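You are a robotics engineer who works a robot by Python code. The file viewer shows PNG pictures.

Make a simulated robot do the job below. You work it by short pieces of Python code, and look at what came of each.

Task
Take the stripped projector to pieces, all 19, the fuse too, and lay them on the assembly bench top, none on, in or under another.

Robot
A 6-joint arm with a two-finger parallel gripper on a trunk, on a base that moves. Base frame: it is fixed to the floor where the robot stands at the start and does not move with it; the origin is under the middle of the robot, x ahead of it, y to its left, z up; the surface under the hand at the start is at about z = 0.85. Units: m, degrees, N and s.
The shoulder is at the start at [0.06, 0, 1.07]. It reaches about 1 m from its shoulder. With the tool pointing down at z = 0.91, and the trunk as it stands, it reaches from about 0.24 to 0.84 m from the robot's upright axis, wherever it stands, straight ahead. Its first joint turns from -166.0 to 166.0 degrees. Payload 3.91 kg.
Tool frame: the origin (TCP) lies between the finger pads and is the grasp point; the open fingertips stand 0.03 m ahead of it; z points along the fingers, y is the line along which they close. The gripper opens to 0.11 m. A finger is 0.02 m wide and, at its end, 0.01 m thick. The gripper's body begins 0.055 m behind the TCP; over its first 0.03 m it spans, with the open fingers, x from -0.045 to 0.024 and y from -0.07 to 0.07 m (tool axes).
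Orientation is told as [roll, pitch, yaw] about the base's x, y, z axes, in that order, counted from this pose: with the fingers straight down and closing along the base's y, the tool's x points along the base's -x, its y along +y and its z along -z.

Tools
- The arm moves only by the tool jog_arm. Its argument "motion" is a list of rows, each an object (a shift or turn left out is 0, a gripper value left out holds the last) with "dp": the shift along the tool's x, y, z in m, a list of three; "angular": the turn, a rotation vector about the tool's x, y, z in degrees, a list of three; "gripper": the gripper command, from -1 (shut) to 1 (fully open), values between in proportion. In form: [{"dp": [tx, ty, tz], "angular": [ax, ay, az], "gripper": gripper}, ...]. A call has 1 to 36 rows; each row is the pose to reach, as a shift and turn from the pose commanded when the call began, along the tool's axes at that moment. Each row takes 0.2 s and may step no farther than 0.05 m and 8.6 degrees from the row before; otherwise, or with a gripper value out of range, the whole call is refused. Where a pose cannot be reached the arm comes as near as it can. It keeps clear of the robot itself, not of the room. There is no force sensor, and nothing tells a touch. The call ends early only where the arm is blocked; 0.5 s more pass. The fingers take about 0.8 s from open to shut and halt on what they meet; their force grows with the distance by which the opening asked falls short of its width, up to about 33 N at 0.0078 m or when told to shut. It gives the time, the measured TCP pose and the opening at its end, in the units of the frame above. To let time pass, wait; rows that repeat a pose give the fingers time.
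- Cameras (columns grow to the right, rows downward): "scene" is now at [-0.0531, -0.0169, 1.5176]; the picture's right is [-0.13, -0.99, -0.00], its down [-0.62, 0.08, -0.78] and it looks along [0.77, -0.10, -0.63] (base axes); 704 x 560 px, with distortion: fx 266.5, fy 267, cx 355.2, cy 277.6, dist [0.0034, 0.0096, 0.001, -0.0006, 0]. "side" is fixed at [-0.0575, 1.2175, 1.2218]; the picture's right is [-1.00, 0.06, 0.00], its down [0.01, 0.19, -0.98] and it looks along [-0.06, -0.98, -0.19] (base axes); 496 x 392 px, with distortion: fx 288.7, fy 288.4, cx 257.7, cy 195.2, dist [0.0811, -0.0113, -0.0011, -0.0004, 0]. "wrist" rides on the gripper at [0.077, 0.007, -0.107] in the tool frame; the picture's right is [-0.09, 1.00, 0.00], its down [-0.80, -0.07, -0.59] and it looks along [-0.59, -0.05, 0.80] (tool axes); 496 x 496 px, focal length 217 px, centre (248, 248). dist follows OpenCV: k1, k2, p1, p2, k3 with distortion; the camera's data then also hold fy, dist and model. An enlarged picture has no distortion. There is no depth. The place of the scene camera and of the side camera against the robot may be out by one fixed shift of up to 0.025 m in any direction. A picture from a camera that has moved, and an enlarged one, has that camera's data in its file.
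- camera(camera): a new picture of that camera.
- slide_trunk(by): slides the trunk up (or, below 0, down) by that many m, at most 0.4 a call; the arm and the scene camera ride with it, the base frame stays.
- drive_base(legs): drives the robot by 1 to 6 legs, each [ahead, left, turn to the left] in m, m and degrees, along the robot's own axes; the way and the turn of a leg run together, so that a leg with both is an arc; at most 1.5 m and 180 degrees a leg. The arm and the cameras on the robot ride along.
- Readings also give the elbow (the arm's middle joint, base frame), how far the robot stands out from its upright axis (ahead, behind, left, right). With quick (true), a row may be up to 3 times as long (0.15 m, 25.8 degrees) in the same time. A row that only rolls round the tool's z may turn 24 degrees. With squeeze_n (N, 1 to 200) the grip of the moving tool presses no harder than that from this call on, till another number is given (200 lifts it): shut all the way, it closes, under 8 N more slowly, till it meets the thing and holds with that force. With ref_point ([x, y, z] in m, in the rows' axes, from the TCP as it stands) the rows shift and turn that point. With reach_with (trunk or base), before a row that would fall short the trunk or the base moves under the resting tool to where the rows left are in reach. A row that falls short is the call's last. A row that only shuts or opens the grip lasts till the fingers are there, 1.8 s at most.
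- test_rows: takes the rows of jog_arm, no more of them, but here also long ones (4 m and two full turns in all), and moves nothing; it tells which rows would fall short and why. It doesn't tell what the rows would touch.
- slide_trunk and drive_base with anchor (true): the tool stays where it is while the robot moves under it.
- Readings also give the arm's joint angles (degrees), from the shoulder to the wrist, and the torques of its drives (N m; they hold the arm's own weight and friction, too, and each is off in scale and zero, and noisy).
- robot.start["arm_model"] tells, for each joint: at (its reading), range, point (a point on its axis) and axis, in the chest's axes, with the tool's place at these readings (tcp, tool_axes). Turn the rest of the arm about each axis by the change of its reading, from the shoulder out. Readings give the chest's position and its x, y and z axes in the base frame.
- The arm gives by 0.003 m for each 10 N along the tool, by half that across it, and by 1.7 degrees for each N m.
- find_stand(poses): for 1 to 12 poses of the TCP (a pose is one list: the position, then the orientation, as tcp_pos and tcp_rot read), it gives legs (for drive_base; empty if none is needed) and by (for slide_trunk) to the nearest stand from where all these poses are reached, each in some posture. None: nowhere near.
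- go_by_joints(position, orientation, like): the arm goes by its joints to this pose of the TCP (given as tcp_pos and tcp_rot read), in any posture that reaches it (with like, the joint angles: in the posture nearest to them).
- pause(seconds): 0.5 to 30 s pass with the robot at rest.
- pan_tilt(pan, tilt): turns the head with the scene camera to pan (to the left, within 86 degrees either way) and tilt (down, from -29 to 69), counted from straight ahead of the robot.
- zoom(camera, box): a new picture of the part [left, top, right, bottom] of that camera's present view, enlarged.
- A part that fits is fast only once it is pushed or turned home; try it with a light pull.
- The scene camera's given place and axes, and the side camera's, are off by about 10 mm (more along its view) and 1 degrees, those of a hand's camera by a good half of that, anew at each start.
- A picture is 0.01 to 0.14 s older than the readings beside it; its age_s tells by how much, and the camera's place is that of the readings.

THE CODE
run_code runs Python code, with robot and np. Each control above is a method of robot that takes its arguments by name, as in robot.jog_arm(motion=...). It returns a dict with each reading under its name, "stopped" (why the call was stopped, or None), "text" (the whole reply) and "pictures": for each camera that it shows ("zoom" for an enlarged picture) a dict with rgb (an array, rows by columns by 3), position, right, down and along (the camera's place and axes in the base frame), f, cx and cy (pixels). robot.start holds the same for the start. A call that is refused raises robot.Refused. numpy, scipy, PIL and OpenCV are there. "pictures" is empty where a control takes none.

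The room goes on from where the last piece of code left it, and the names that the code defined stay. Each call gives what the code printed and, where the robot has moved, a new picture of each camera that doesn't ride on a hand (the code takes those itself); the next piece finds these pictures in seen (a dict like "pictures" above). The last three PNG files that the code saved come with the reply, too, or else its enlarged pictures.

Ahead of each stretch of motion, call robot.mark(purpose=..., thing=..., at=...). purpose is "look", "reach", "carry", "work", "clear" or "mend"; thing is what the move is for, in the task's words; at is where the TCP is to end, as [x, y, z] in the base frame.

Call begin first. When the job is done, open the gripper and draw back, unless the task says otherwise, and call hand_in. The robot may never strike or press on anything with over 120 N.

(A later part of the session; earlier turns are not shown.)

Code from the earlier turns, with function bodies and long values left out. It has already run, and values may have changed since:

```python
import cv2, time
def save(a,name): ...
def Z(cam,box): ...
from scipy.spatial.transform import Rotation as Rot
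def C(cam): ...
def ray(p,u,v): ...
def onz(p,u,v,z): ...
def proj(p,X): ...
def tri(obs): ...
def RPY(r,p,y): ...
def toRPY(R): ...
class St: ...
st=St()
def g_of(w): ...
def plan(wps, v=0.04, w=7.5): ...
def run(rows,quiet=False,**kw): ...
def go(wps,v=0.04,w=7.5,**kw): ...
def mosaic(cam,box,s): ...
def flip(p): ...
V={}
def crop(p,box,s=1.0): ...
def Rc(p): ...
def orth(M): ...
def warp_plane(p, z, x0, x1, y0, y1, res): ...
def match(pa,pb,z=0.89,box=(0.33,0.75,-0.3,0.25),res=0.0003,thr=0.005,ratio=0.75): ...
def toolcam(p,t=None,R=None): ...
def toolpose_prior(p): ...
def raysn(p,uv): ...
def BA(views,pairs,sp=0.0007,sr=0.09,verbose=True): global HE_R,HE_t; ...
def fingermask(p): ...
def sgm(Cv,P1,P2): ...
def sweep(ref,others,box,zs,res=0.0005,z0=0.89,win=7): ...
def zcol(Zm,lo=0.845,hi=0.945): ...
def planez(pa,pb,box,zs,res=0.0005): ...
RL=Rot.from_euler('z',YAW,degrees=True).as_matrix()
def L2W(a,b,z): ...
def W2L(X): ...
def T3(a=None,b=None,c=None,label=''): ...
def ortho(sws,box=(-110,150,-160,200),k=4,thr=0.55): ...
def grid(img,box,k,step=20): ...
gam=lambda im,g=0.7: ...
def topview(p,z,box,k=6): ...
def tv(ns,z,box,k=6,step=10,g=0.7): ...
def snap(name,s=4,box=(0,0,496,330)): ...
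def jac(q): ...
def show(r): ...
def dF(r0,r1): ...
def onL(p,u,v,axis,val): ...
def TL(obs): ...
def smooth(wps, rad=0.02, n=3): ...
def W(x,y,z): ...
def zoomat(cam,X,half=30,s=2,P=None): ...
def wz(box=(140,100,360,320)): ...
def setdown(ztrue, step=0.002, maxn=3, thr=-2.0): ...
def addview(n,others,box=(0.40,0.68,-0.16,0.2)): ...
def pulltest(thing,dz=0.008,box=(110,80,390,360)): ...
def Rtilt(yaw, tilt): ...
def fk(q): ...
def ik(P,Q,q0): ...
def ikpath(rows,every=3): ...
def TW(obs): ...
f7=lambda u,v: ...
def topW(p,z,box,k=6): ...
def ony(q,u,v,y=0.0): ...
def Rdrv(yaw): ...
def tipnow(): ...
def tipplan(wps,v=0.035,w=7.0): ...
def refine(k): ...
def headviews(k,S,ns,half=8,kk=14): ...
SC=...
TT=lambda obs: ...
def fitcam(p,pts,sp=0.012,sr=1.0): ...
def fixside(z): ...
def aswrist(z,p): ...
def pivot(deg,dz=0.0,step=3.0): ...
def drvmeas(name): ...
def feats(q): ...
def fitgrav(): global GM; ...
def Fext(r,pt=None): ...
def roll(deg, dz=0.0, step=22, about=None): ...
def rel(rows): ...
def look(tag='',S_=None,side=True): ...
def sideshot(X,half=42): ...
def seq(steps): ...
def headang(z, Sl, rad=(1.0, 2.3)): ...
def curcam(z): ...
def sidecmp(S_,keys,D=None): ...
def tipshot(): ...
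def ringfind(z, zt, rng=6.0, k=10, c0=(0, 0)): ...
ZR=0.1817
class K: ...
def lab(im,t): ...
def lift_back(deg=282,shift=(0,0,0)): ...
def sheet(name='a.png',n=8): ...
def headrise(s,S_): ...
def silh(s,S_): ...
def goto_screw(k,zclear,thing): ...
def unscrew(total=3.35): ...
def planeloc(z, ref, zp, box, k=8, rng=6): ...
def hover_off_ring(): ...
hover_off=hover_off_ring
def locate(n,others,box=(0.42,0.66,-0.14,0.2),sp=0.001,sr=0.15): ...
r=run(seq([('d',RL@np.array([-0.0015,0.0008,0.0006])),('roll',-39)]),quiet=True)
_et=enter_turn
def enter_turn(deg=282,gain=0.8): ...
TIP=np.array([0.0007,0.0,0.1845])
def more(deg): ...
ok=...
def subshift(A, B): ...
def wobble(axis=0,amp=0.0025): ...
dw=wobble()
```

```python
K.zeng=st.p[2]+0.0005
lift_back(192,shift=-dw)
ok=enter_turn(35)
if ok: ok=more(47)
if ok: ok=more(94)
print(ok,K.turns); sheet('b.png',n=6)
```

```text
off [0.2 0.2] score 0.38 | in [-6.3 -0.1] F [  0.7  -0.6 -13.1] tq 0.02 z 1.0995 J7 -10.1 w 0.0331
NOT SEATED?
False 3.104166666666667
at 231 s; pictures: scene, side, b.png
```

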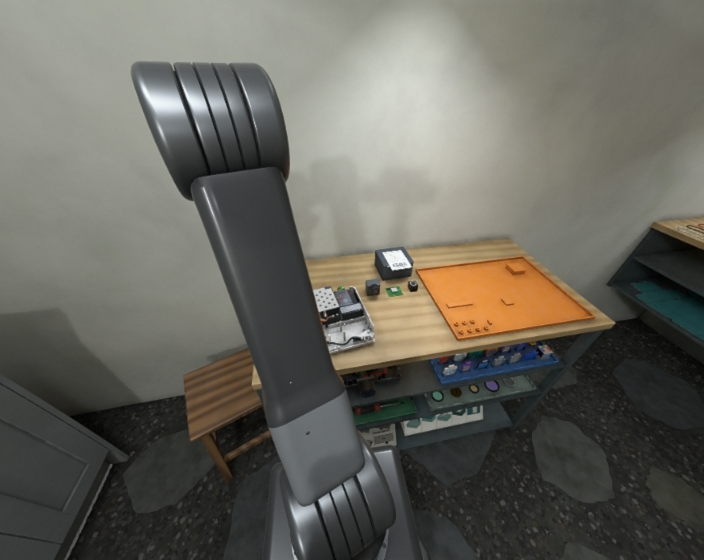

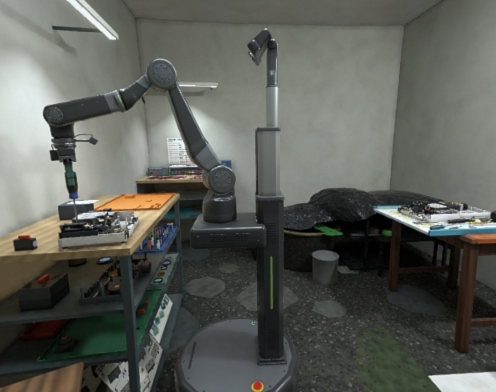

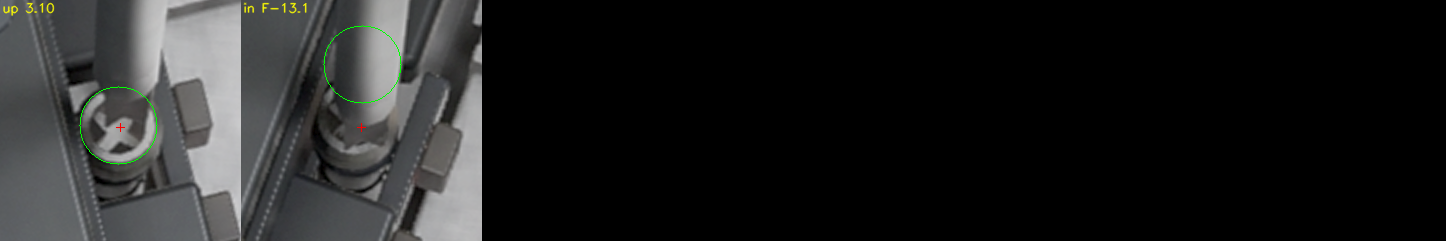

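```python
show(st.last); print(st.p)
zz=tipshot(); z1=gam(crop(zz,[188,188,308,308],7)['rgb'],0.5)
s=sideshot(K.S+[0,0,0.03]); uu,vv=proj(s,[K.S+[0,0,0.02]])[0]
save(np.hstack([z1,gam(crop(s,[uu-42,vv-42,uu+42,vv+42],10)['rgb'])[:840,:840]]),'a.png')
```

```text
t 231.1 L [  94.7  109.9 1099.5] pos [0.5759, 0.1236, 1.0995] rot [0.0, 0.7, 30.5] w 0.0331 stop None 
  err mm [-0.6 -0.2  4.6] J [-20.5, 33.9, 0.0, 72.7, -0.1, 74.1, -10.1] T [1.05, -12.89, 0.66, -4.31, -0.32, -0.27, 0.09]
[0.5765 0.1238 1.0949]
at 231 s; pictures: a.png
```

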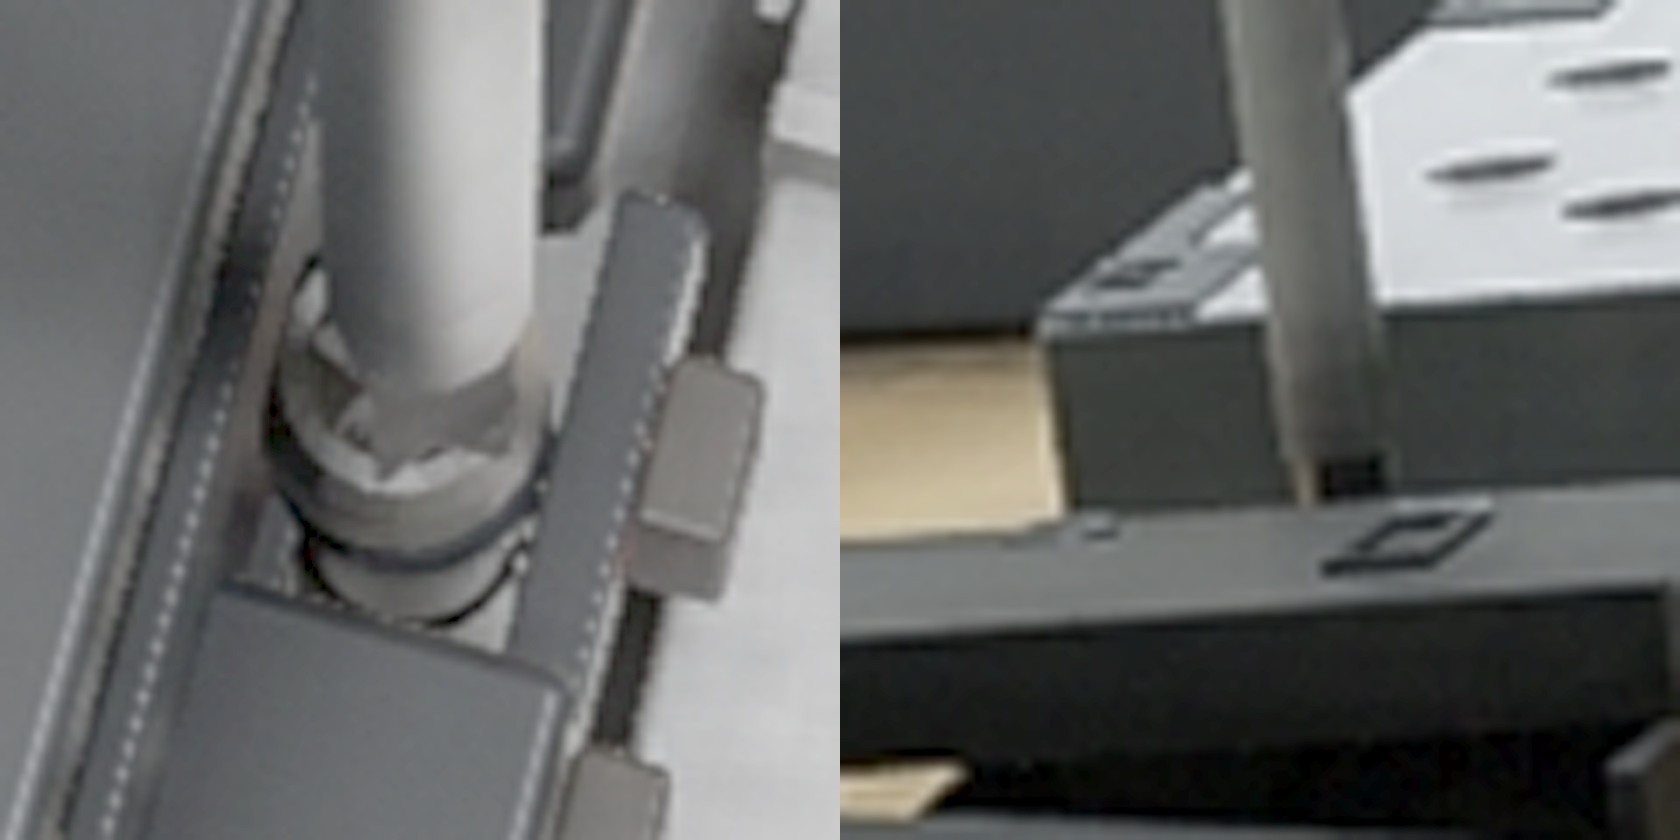

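```python
lift_back(0)
p=snap('t6'); locate('t6',['w3','l1','t1','t4','t3'])
zz=tipshot(); V['t6z']=aswrist(zz,V['t6'])
save(np.hstack([headviews('fanA',np.array(SC['fanA'])+[0,0,2.1],['t6z'],8,30),headviews('fanB',np.array(SC['fanB'])+[0,0,2.1],['t6z'],8,30),gam(crop(zz,[188,188,308,308],4)['rgb'],0.5)]),'a.png')
print(hover_off(), W2L(V['t6']['tool'][0]+V['t6']['tool'][1]@TIP))
save(np.hstack([headviews(k,np.array(SC[k])+[0,0,2.1],['t6'],8,20) for k in ('cover','duct','psu','mainsR')]),'b.png')
```

```text
t6 [171, 251, 124, 223, 98] shift [ 1.5 -0.4 -0.1] [-0.01 -0.06 -0.47] tool L [  96.7  109.7 1102.7] [-0.11  0.62 30.12] cmd L [  95.3  110.  1104.9]
(array([ 0.0013,  0.0014, -0.    ]), 0.2838093936443329) [ 94.3245 108.4085 918.1773]
at 232 s; pictures: scene, side, a.png, b.png
```

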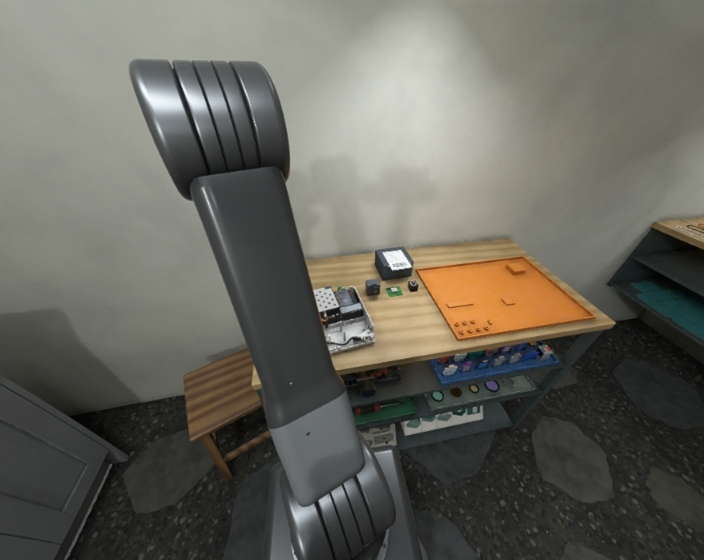

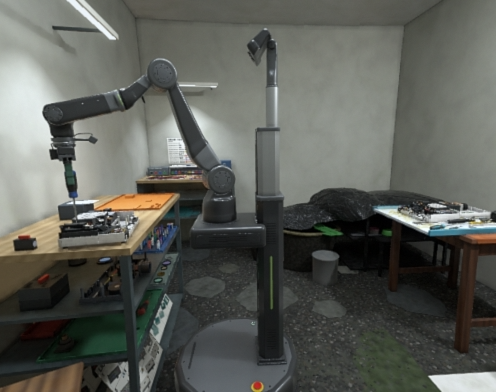

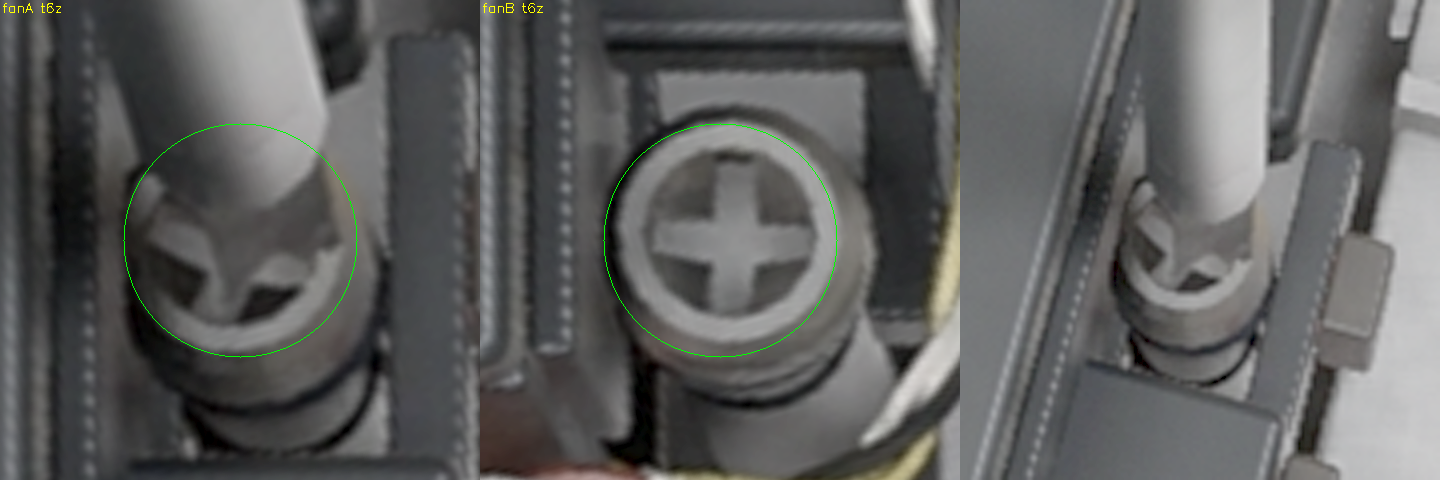

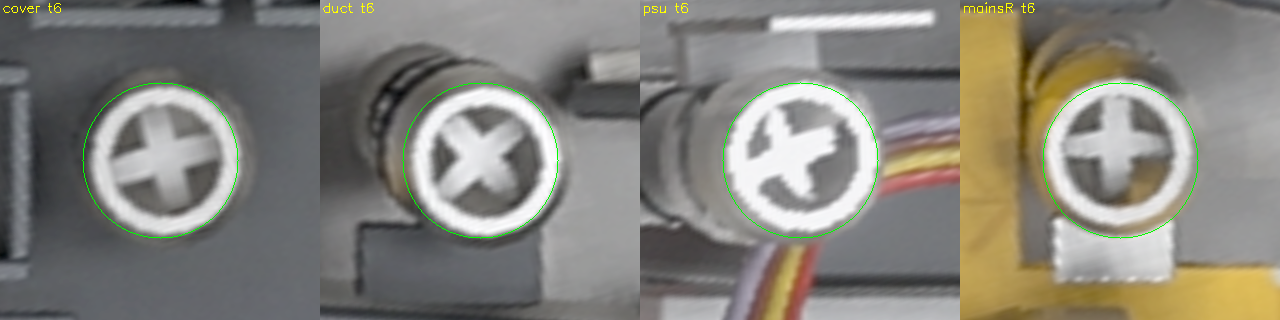

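```python
K.turns=3.2; K.vis=[]
K.zeng+=0.0005
r=run(seq([('d',[0.0011,0.0011,-0.003]),('z',K.zeng-st.p[2]+0.003),('roll',23)]),quiet=True); show(r); print(Fext(r,TIP))
zz=tipshot(); z1=gam(crop(zz,[188,188,308,308],5)['rgb'],0.5)
if abs(Fext(r,TIP)[1])<0.35:
    more(70)
save(np.hstack([z1,gam(crop(tipshot(),[188,188,308,308],5)['rgb'],0.5)]),'a.png'); show(st.last)
```

```text
t 232.9 L [  95.9  111.1 1096.2] pos [0.5769, 0.125, 1.0962] rot [0.3, 0.6, 53.7] w 0.0331 stop None 
  err mm [-0.7  0.1  0.8] J [-20.6, 34.2, 0.0, 72.7, -0.1, 73.8, -33.0] T [0.34, -17.84, 0.28, -7.27, -0.75, -0.21, 0.07]
(array([ 0.5, -0.1, -3.6]), -0.01)
  more 3.39 F [ 1.  -0.9 -4.1] tq 0.06 w 0.0331 J7 -103.1 [0.4 0.2]
t 234.0 L [  95.4  111.2 1096.3] pos [0.5764, 0.125, 1.0963] rot [0.9, -0.2, 123.6] w 0.0331 stop None 
  err mm [-1.2  0.1  0.9] J [-20.6, 34.2, 0.0, 72.6, 0.0, 74.0, -103.1] T [1.41, -17.52, 0.56, -7.45, -1.0, -0.39, 0.15]
at 234 s; pictures: scene, side, a.png
```

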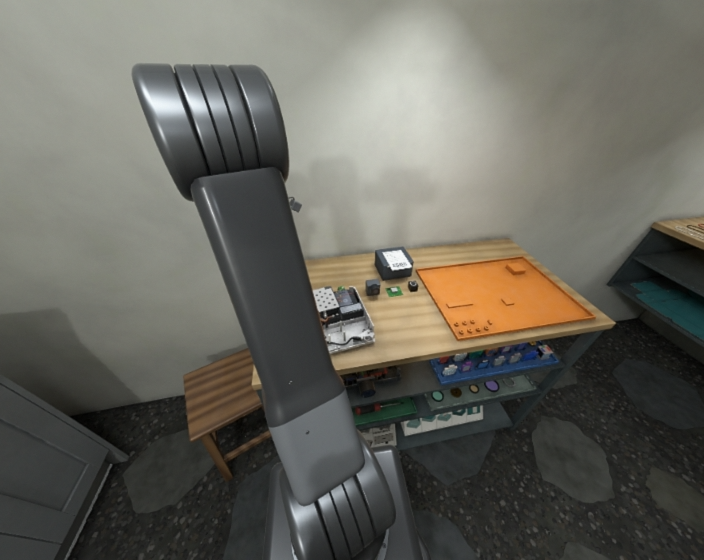

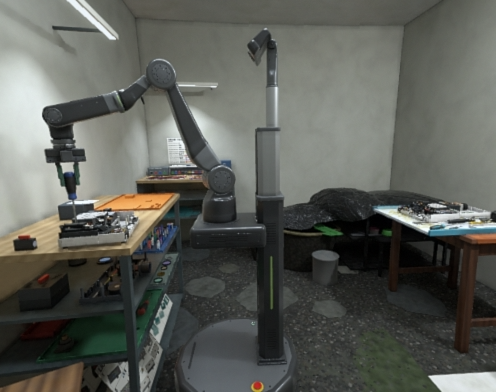

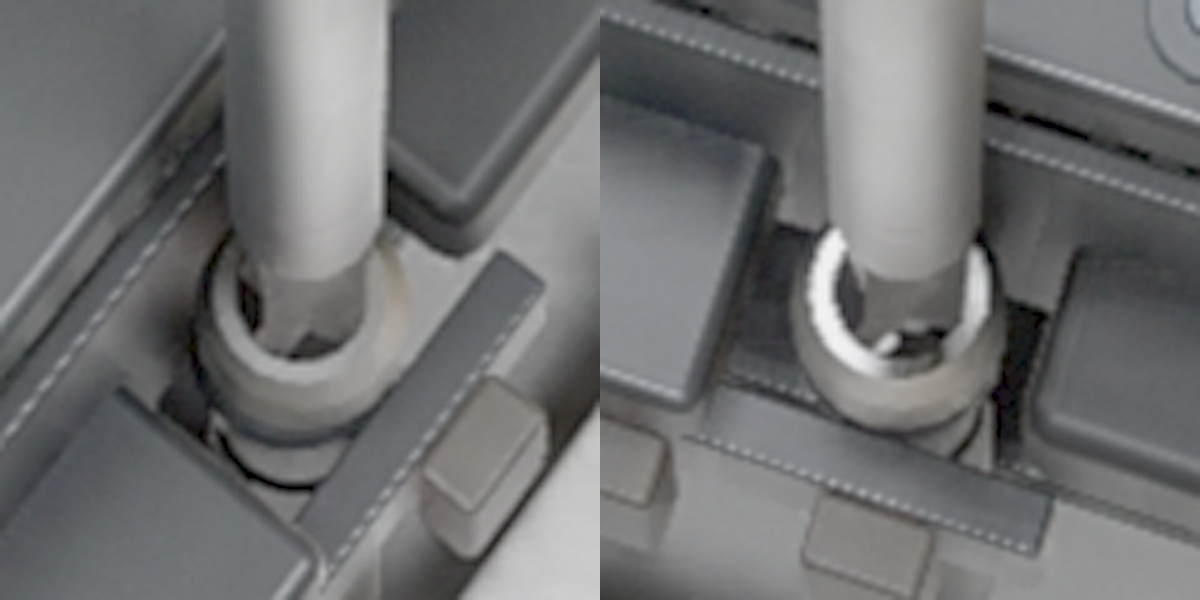

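```python
K.done['fanA']=3.43; K.cur='fanB'; K.S=L2W(*SC['fanB']); K.turns=2.99; K.vis=[]
dAB=RL@np.array([-28.3,-0.2,0])/1000
robot.mark(purpose='mend',thing='front screw of the exhaust fan',at=[float(x) for x in st.p+dAB])
rows=seq([('z',0.006),('z',0.005)]); p_,R_=rows[-1][0],rows[-1][1]
for j in range(1,5): rows.append((p_+dAB*j/4,R_@Rot.from_euler('z',78*j/4,degrees=True).as_matrix(),-1))
r=run(rows,quick=True)
d,sc=hover_off(); print(d,sc); sheet('b.png',2); save(gam(crop(tipshot(),[188,188,308,308],5)['rgb'],0.5),'a.png')
```

```text
t 235.6 L [  68.2  110.3 1105. ] pos [0.5497, 0.1198, 1.105] rot [0.1, 0.8, 45.6] w 0.0331 stop None 
  err mm [ 0.  -0.4 -1.4] J [-21.3, 30.1, 0.0, 77.4, -0.3, 73.1, -24.2] T [1.37, -18.67, -0.35, -8.29, -0.93, 0.0, 0.12]
[ 0.0006  0.0003 -0.    ] 0.40589645504951477
at 236 s; pictures: scene, side, b.png, a.png
```

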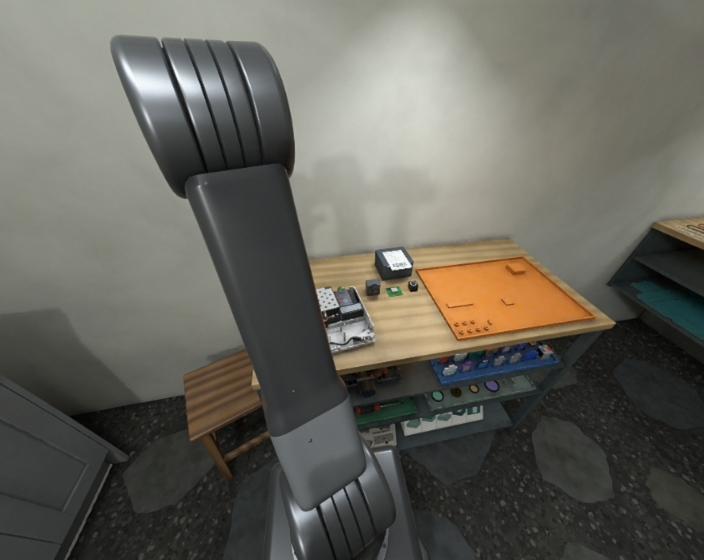

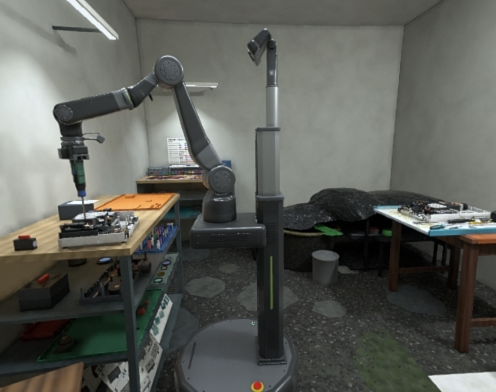

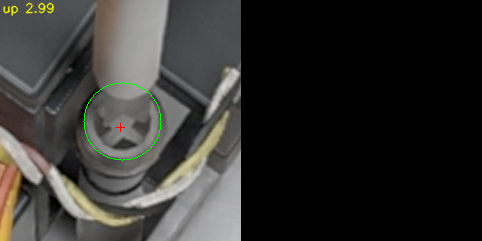

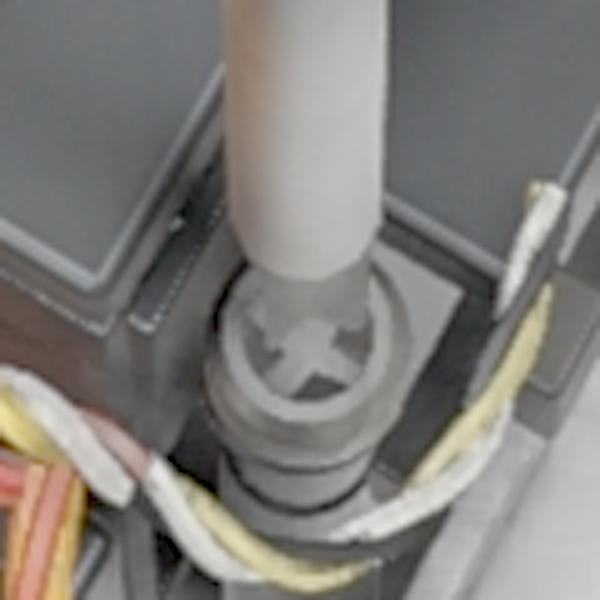

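```python
r=run(seq([('d',[0.0003,0.0002,-0.006]),('z',-0.005),('roll',20)]),quiet=True); show(r); F,tq=Fext(r,TIP); print(F,tq)
z1=gam(crop(tipshot(),[188,188,308,308],5)['rgb'],0.5); K.turns=3.01
ok=abs(tq)<0.25
if ok: ok=more(23)
if ok: ok=more(23)
if ok: ok=more(70)
save(np.hstack([z1,gam(crop(tipshot(),[188,188,308,308],5)['rgb'],0.5)]),'a.png'); show(st.last)
```

```text
t 236.6 L [  69.2  112.3 1096.5] pos [0.5504, 0.1219, 1.0965] rot [0.5, 0.7, 65.6] w 0.0331 stop None 
  err mm [0.4 1.5 1.1] J [-21.3, 30.9, 0.0, 77.9, -0.2, 72.1, -44.1] T [0.95, -17.22, -0.05, -7.2, -0.7, -0.19, 0.03]
[ 0.4 -0.1 -3. ] -0.05
  more 3.07 F [ 0.2 -0.6 -5.3] tq -0.06 w 0.0331 J7 -67.4 [0.1 0.2]
  more 3.14 F [ 0.6 -1.1 -3.1] tq -0.03 w 0.0331 J7 -90.6 [0.3 0.1]
  more 3.33 F [ 0.7 -0.4 -5.4] tq -0.17 w 0.0331 J7 -160.5 [0.1 0.1]
t 238.9 L [  68.6  110.2 1097. ] pos [0.5501, 0.1197, 1.097] rot [0.5, -0.7, -178.2] w 0.0331 stop None 
  err mm [ 0.1 -0.7  1.6] J [-21.2, 30.8, 0.0, 78.1, -0.1, 71.9, -160.5] T [1.57, -16.7, 0.66, -6.22, -0.7, -0.47, -0.09]
at 239 s; pictures: scene, side, a.png
```

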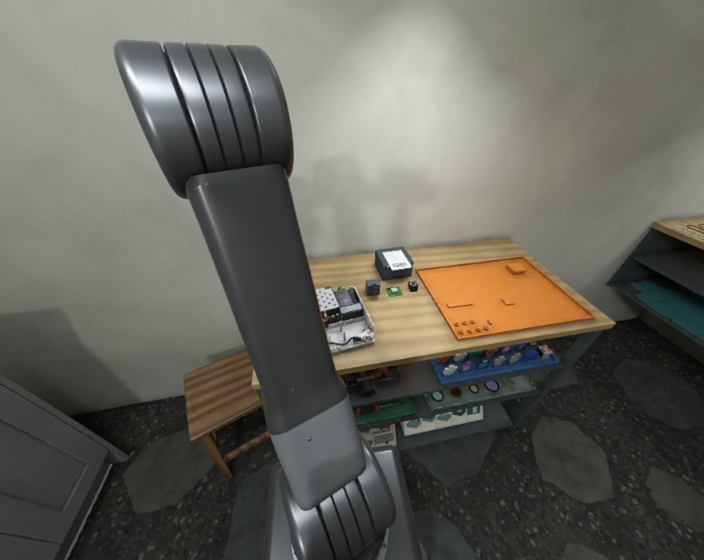

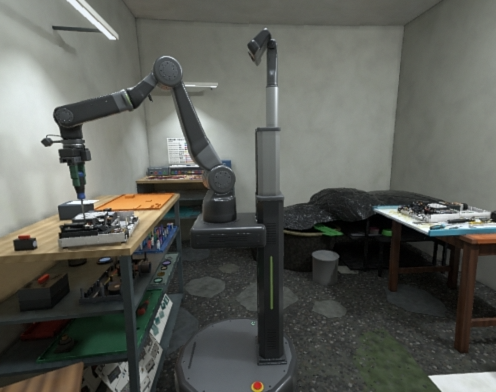

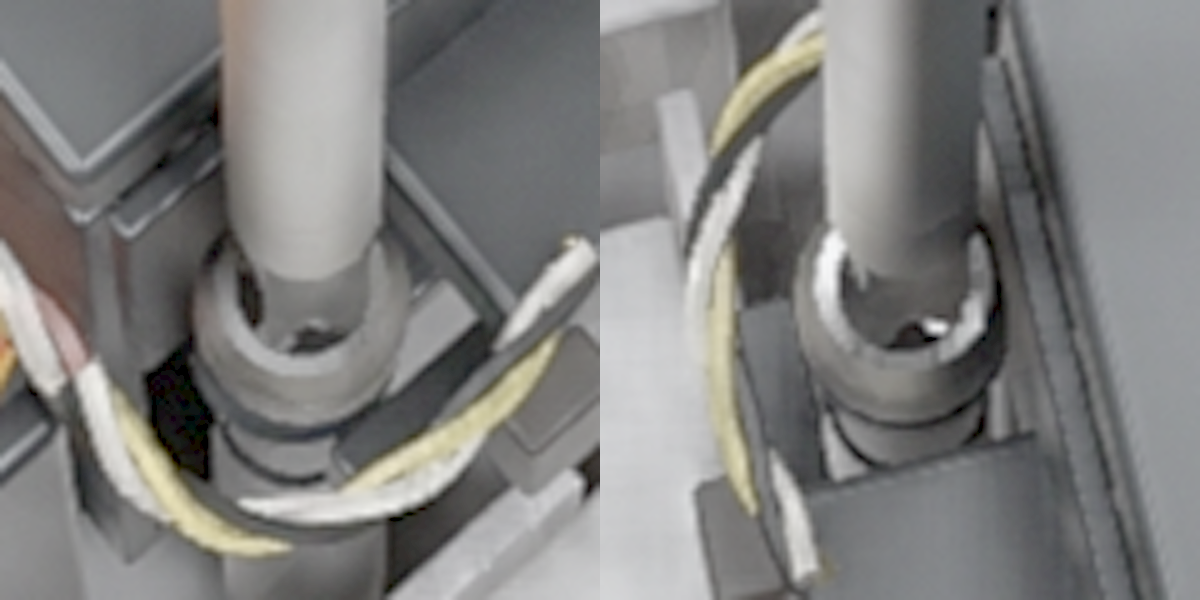

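```python
K.done['fanB']=3.33
Rg=Rtilt(92.7,62); t0_=tipnow()
rows=tipplan([(t0_+[0,-0.0005,0.012],None,0.006),(t0_+[0,-0.002,0.05],None,0.02),(W(0.55,-0.15,0.975),Rtilt(100,5),0.04),(W(0.52,-0.52,0.965),Rtilt(80,35),0.045),(W(0.485,-0.79,0.90),Rg,0.04),(W(0.485,-0.80,0.865),Rg,0.012)],w=8.0)
print(len(rows)); ikpath(rows,4)
robot.mark(purpose='carry',thing='screwdriver',at=[0.4778,-0.622,0.879])
r=run(rows); print(Fext(r,TIP)); P_,Q_=np.array(r['tcp_pos']),RPY(*r['tcp_rot']); print(P_+Q_@TIP)
p=snap('s5',3); save(p['rgb'],'a.png'); save(gam(zoomat('scene',W(0.485,-0.74,0.89),45)['rgb']),'b.png')
```

```text
36
0 [0.55  0.12  1.099] [ -21.   31.    0.   78.    0.   72. -161.]
4 [0.55  0.118 1.145] [ -21.   28.    0.   74.    0.   79. -161.]
8 [0.546 0.026 1.15 ] [ -11.   25.    0.   77.   -2.   77. -140.]
12 [ 0.545 -0.065  1.155] [  -1.   25.    0.   77.   -4.   77. -120.]
16 [ 0.545 -0.164  1.156] [   8.   27.    0.   75.   -8.   76. -104.]
20 [ 0.539 -0.287  1.141] [ 17.  32.   0.  75. -23.  70. -99.]
24 [ 0.538 -0.415  1.116] [ 26.  42.   0.  70. -38.  63. -90.]
28 [ 0.505 -0.532  1.045] [ 38.  50.   0.  78. -70.  42. -73.]
32 [ 0.477 -0.629  0.977] [  50.   60.    0.   76. -108.   35.  -48.]
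35 [ 0.477 -0.637  0.951] [  50.   64.    0.   74. -111.   35.  -45.]
t 247.2 L [-130.  -625.9  953.6] pos [0.4717, -0.6386, 0.9536] rot [0.6, 62.2, 92.9] w 0.0331 stop None 
  err mm [-5.6 -1.7  2.6] J [50.6, 62.7, 0.0, 75.3, -111.7, 35.2, -44.9] T [0.39, -27.33, 0.8, -6.85, -0.36, 0.96, 0.09]
(array([-1.4,  1.8,  0.8]), 0.01)
[ 0.478  -0.802   0.8682]
at 247 s; pictures: scene, side, a.png, b.png
```

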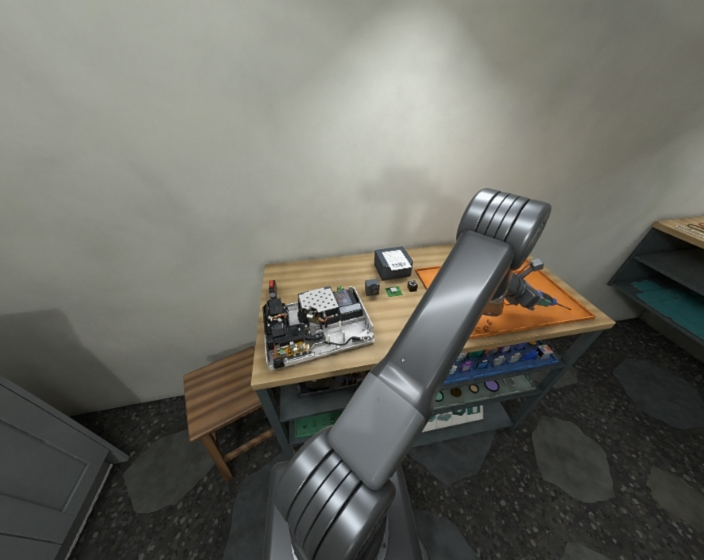

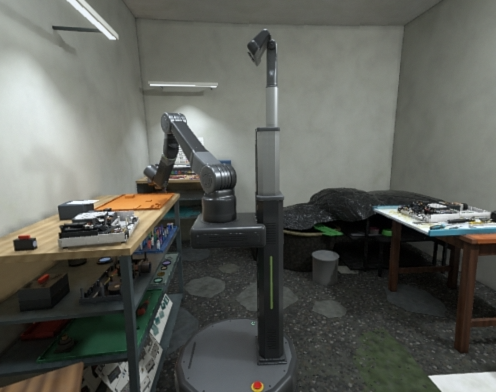

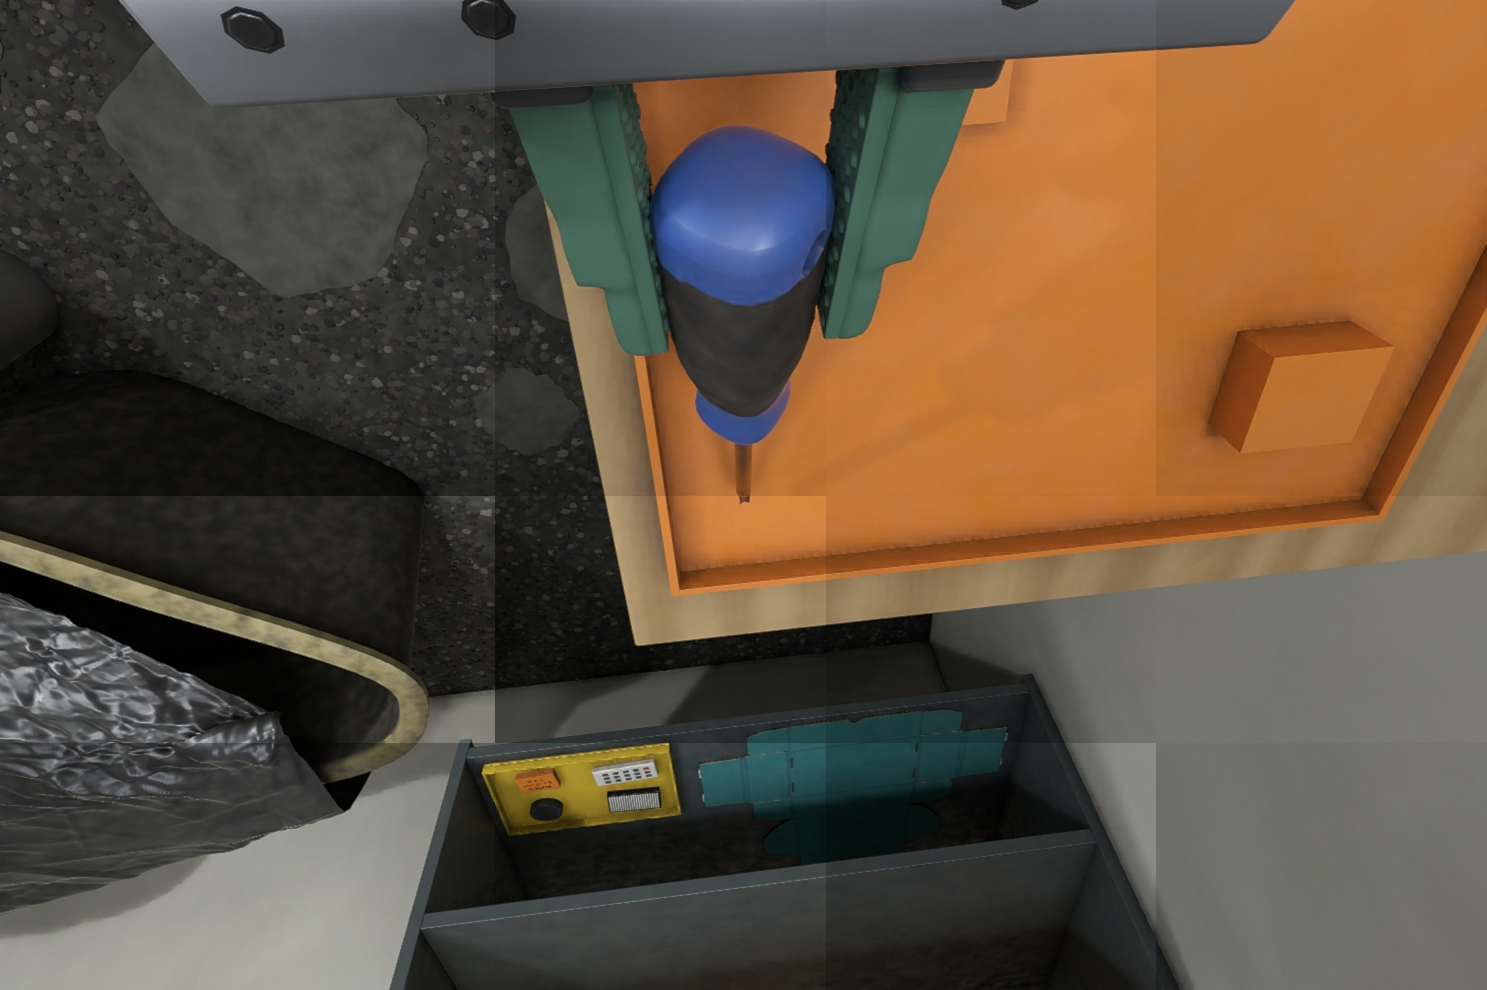

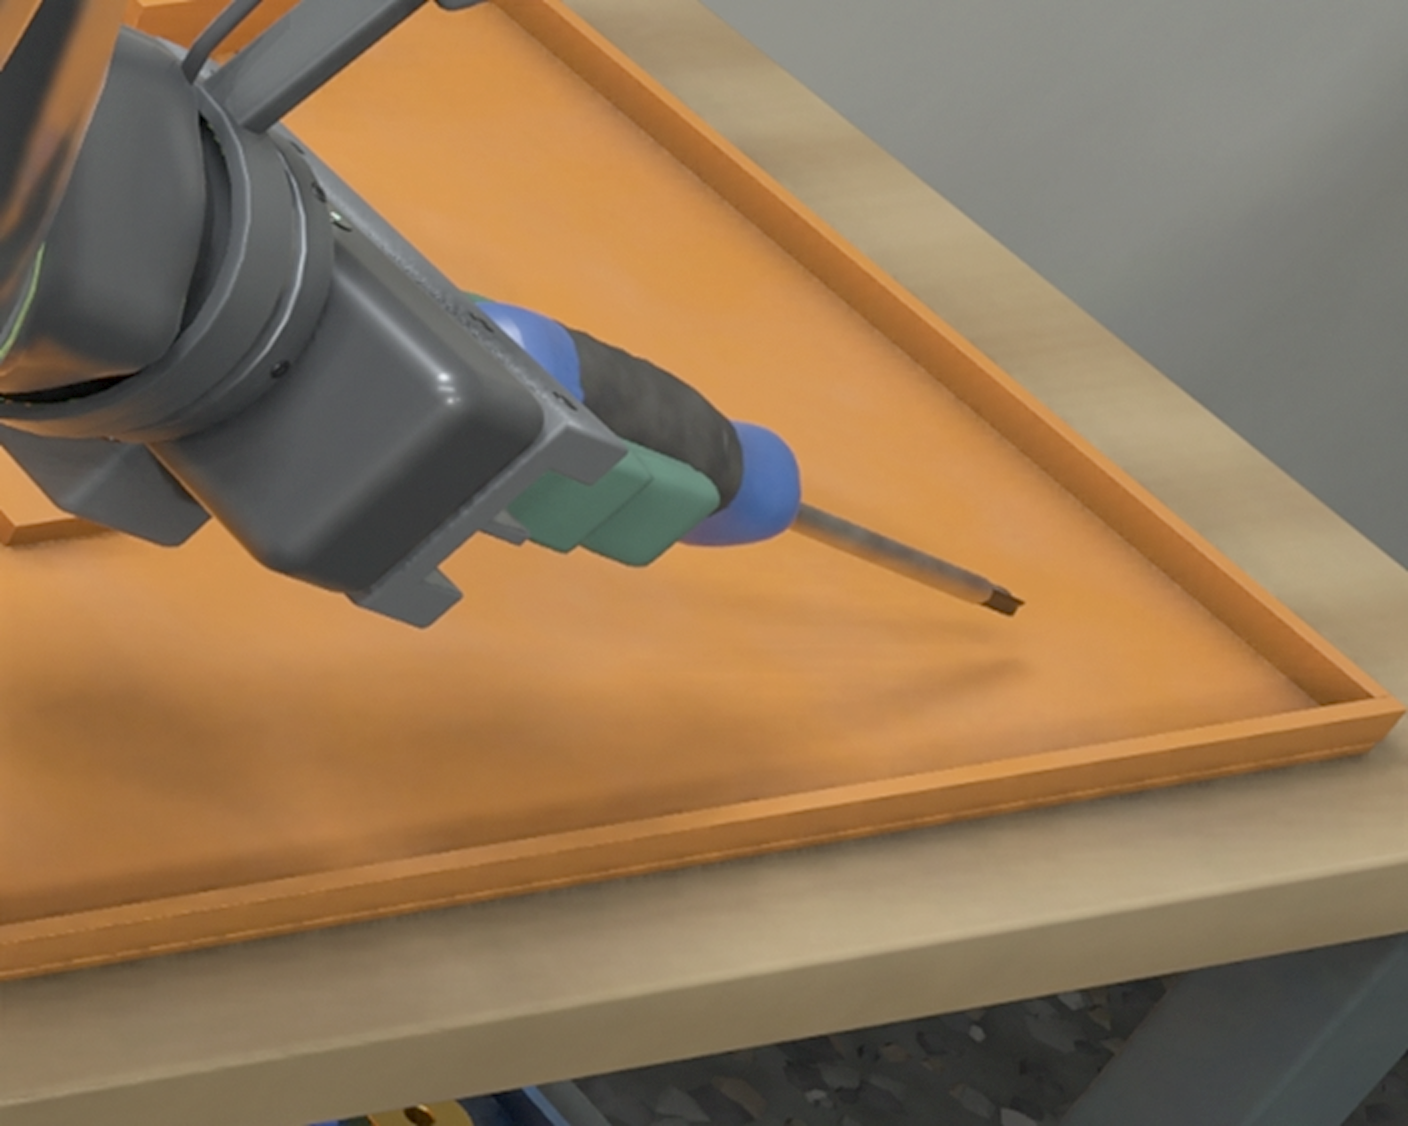

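```python
import inspect, time
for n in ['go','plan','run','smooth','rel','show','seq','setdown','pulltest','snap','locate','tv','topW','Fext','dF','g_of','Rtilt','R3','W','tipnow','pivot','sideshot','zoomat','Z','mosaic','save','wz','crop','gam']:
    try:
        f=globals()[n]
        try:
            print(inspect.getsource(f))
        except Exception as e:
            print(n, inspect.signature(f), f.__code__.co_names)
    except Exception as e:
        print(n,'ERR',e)
print(st.p, toRPY(st.R), st.g)
print(st.last.keys())
```

```text
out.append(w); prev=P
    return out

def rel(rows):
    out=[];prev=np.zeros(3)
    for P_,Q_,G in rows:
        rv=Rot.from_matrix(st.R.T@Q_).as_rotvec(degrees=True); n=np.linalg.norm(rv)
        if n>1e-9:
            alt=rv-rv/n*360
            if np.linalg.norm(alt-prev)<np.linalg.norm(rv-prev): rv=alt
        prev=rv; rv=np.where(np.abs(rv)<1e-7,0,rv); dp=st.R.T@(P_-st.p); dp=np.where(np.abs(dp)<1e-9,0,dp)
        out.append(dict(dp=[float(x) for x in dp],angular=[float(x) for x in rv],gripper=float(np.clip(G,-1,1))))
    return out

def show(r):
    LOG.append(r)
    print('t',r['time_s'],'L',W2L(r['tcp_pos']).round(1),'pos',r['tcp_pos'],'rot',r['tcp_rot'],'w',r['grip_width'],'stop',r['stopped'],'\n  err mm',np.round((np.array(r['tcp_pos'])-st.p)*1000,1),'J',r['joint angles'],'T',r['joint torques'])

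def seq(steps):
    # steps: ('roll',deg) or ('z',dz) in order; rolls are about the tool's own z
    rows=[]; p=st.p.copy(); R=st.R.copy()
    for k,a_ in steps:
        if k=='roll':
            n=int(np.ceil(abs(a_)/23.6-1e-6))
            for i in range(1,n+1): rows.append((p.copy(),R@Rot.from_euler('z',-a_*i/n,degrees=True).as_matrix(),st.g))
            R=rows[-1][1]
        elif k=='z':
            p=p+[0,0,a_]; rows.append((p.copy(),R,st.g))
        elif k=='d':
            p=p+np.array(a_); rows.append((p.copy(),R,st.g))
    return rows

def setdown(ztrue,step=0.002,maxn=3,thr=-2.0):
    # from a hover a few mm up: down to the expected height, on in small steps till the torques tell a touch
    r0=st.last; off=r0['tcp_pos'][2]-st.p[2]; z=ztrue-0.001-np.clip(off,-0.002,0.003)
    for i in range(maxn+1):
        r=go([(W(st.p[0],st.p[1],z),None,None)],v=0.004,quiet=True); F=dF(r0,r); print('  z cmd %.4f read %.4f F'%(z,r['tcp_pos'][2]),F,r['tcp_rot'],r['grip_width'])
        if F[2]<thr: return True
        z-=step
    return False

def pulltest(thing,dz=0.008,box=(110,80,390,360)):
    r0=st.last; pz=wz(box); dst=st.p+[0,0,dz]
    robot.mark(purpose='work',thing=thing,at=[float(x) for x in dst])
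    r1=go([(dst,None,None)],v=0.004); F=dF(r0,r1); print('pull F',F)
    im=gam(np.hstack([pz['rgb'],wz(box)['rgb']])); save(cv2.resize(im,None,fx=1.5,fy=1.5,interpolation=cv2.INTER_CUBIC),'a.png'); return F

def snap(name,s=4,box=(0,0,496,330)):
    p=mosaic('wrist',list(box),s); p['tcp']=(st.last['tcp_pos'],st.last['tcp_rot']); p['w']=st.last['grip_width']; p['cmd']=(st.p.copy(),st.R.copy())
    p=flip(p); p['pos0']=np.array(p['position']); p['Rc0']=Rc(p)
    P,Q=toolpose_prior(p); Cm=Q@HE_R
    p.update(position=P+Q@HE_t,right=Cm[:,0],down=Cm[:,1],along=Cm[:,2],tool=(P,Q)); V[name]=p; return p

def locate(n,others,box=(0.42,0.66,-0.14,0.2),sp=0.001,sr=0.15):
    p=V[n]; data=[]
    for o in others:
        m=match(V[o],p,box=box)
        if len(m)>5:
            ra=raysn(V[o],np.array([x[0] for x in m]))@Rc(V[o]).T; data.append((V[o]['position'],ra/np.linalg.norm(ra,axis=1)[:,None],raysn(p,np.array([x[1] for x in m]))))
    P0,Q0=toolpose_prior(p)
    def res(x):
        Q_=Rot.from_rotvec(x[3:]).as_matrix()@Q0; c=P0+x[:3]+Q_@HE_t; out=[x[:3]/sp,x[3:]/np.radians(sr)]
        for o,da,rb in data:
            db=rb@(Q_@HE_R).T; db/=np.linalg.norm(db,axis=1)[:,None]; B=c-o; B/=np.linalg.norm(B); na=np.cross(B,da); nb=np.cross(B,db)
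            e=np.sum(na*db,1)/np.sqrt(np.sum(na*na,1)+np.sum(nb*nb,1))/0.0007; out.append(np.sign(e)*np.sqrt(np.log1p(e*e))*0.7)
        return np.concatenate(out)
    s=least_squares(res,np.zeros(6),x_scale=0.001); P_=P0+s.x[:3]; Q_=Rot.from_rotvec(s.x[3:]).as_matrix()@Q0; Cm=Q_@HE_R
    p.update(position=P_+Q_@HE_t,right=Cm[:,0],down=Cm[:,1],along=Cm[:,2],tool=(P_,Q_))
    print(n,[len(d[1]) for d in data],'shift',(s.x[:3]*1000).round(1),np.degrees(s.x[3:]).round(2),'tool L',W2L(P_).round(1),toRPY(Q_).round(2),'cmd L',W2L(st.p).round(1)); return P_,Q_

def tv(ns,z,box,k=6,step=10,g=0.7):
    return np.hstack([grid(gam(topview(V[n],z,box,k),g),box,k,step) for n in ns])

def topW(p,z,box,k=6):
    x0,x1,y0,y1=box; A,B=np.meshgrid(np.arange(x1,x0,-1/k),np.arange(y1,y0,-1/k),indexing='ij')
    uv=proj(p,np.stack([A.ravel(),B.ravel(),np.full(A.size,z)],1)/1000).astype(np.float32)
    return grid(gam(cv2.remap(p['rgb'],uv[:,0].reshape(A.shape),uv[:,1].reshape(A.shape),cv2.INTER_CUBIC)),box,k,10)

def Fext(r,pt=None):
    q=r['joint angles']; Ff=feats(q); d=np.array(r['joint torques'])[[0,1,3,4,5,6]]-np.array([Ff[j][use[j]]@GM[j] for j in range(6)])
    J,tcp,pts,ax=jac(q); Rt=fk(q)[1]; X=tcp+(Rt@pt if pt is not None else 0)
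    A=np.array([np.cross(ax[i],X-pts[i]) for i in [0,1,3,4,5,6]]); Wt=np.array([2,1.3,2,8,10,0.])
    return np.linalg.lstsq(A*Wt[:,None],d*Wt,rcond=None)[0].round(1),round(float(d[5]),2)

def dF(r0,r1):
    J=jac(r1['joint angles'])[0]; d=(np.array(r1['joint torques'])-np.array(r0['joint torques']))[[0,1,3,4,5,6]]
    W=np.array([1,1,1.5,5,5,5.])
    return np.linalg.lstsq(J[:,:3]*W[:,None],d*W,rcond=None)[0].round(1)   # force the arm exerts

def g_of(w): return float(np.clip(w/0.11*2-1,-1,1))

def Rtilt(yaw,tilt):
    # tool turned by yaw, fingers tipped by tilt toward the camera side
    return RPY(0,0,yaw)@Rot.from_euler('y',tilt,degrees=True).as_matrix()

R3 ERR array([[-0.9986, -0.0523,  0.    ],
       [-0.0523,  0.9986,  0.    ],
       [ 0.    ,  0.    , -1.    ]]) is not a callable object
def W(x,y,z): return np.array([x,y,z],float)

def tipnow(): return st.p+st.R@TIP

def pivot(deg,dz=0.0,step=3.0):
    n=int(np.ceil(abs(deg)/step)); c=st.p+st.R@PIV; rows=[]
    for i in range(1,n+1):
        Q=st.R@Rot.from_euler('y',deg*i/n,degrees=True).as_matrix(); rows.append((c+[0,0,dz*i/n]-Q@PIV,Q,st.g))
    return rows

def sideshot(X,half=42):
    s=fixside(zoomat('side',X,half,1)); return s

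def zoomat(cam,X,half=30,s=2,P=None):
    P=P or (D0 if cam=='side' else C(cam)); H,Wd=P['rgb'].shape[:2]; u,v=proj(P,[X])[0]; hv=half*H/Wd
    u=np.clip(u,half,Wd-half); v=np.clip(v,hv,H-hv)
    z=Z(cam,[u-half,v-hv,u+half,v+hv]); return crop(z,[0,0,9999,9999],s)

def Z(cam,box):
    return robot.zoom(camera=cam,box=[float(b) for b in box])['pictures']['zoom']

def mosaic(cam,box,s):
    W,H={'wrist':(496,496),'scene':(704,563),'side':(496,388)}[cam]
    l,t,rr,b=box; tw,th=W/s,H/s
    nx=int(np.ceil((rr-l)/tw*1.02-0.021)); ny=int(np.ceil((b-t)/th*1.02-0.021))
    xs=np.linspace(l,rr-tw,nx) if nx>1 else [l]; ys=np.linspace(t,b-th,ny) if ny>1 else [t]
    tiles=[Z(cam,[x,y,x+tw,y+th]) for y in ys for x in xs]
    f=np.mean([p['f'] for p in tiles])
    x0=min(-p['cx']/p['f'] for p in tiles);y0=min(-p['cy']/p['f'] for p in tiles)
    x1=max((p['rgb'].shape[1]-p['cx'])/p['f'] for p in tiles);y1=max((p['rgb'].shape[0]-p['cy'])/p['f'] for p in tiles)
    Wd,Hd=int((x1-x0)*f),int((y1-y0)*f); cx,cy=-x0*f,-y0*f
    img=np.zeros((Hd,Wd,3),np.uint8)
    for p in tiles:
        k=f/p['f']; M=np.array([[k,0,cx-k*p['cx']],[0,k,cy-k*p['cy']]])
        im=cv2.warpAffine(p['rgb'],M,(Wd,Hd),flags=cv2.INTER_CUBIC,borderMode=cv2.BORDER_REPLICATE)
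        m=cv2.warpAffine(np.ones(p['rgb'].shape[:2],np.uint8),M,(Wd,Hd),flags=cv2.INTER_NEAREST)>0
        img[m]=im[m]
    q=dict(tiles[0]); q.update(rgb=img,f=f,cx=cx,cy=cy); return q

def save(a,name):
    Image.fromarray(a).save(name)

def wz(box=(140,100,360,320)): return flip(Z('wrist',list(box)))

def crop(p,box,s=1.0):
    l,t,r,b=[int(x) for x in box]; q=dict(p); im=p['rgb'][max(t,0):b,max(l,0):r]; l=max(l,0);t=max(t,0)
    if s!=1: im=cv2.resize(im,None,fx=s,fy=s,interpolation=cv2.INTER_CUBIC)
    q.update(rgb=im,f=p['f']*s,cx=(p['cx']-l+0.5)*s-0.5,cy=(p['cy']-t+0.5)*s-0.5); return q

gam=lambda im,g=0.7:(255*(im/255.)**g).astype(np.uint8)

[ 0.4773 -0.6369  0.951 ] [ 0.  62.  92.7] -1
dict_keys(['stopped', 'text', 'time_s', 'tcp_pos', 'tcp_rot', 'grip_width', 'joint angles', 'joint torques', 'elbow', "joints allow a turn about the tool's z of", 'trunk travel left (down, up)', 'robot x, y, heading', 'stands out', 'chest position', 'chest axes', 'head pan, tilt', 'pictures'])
at 247 s; pictures: none, as the robot has not moved
```

```python
r=st.last
print({k:r[k] for k in r if k not in('text','pictures')})
sc=robot.camera(camera='scene')['pictures']['scene']
z=zoomat('scene',W(0.478,-0.70,0.88),60,1)
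w=robot.camera(camera='wrist')['pictures']['wrist']
save(sc['rgb'],'a.png'); save(gam(z['rgb']),'b.png'); save(gam(cv2.resize(flip(w)['rgb'],None,fx=1.6,fy=1.6,interpolation=cv2.INTER_CUBIC)),'c.png')
```

```text
{'stopped': None, 'time_s': 247.2, 'tcp_pos': [0.4717, -0.6386, 0.9536], 'tcp_rot': [0.6, 62.2, 92.9], 'grip_width': 0.0331, 'joint angles': [50.6, 62.7, 0.0, 75.3, -111.7, 35.2, -44.9], 'joint torques': [0.39, -27.33, 0.8, -6.85, -0.36, 0.96, 0.09], 'elbow': [0.2896, -0.277, 1.3117], "joints allow a turn about the tool's z of": [210.0, -120.0], 'trunk travel left (down, up)': [-0.485, 0.055], 'robot x, y, heading': [-0.0004, -0.0017, -0.1], 'stands out': [0.527, 0.28, 0.28, 0.67], 'chest position': [0.0006, -0.0022, 1.0693], 'chest axes': [[1.0, 0.0, -0.0011], [0.0, 1.0, 0.0019], [0.0011, -0.0019, 1.0]], 'head pan, tilt': [-7.6, 38.7]}
at 247 s; pictures: a.png, b.png, c.png
```

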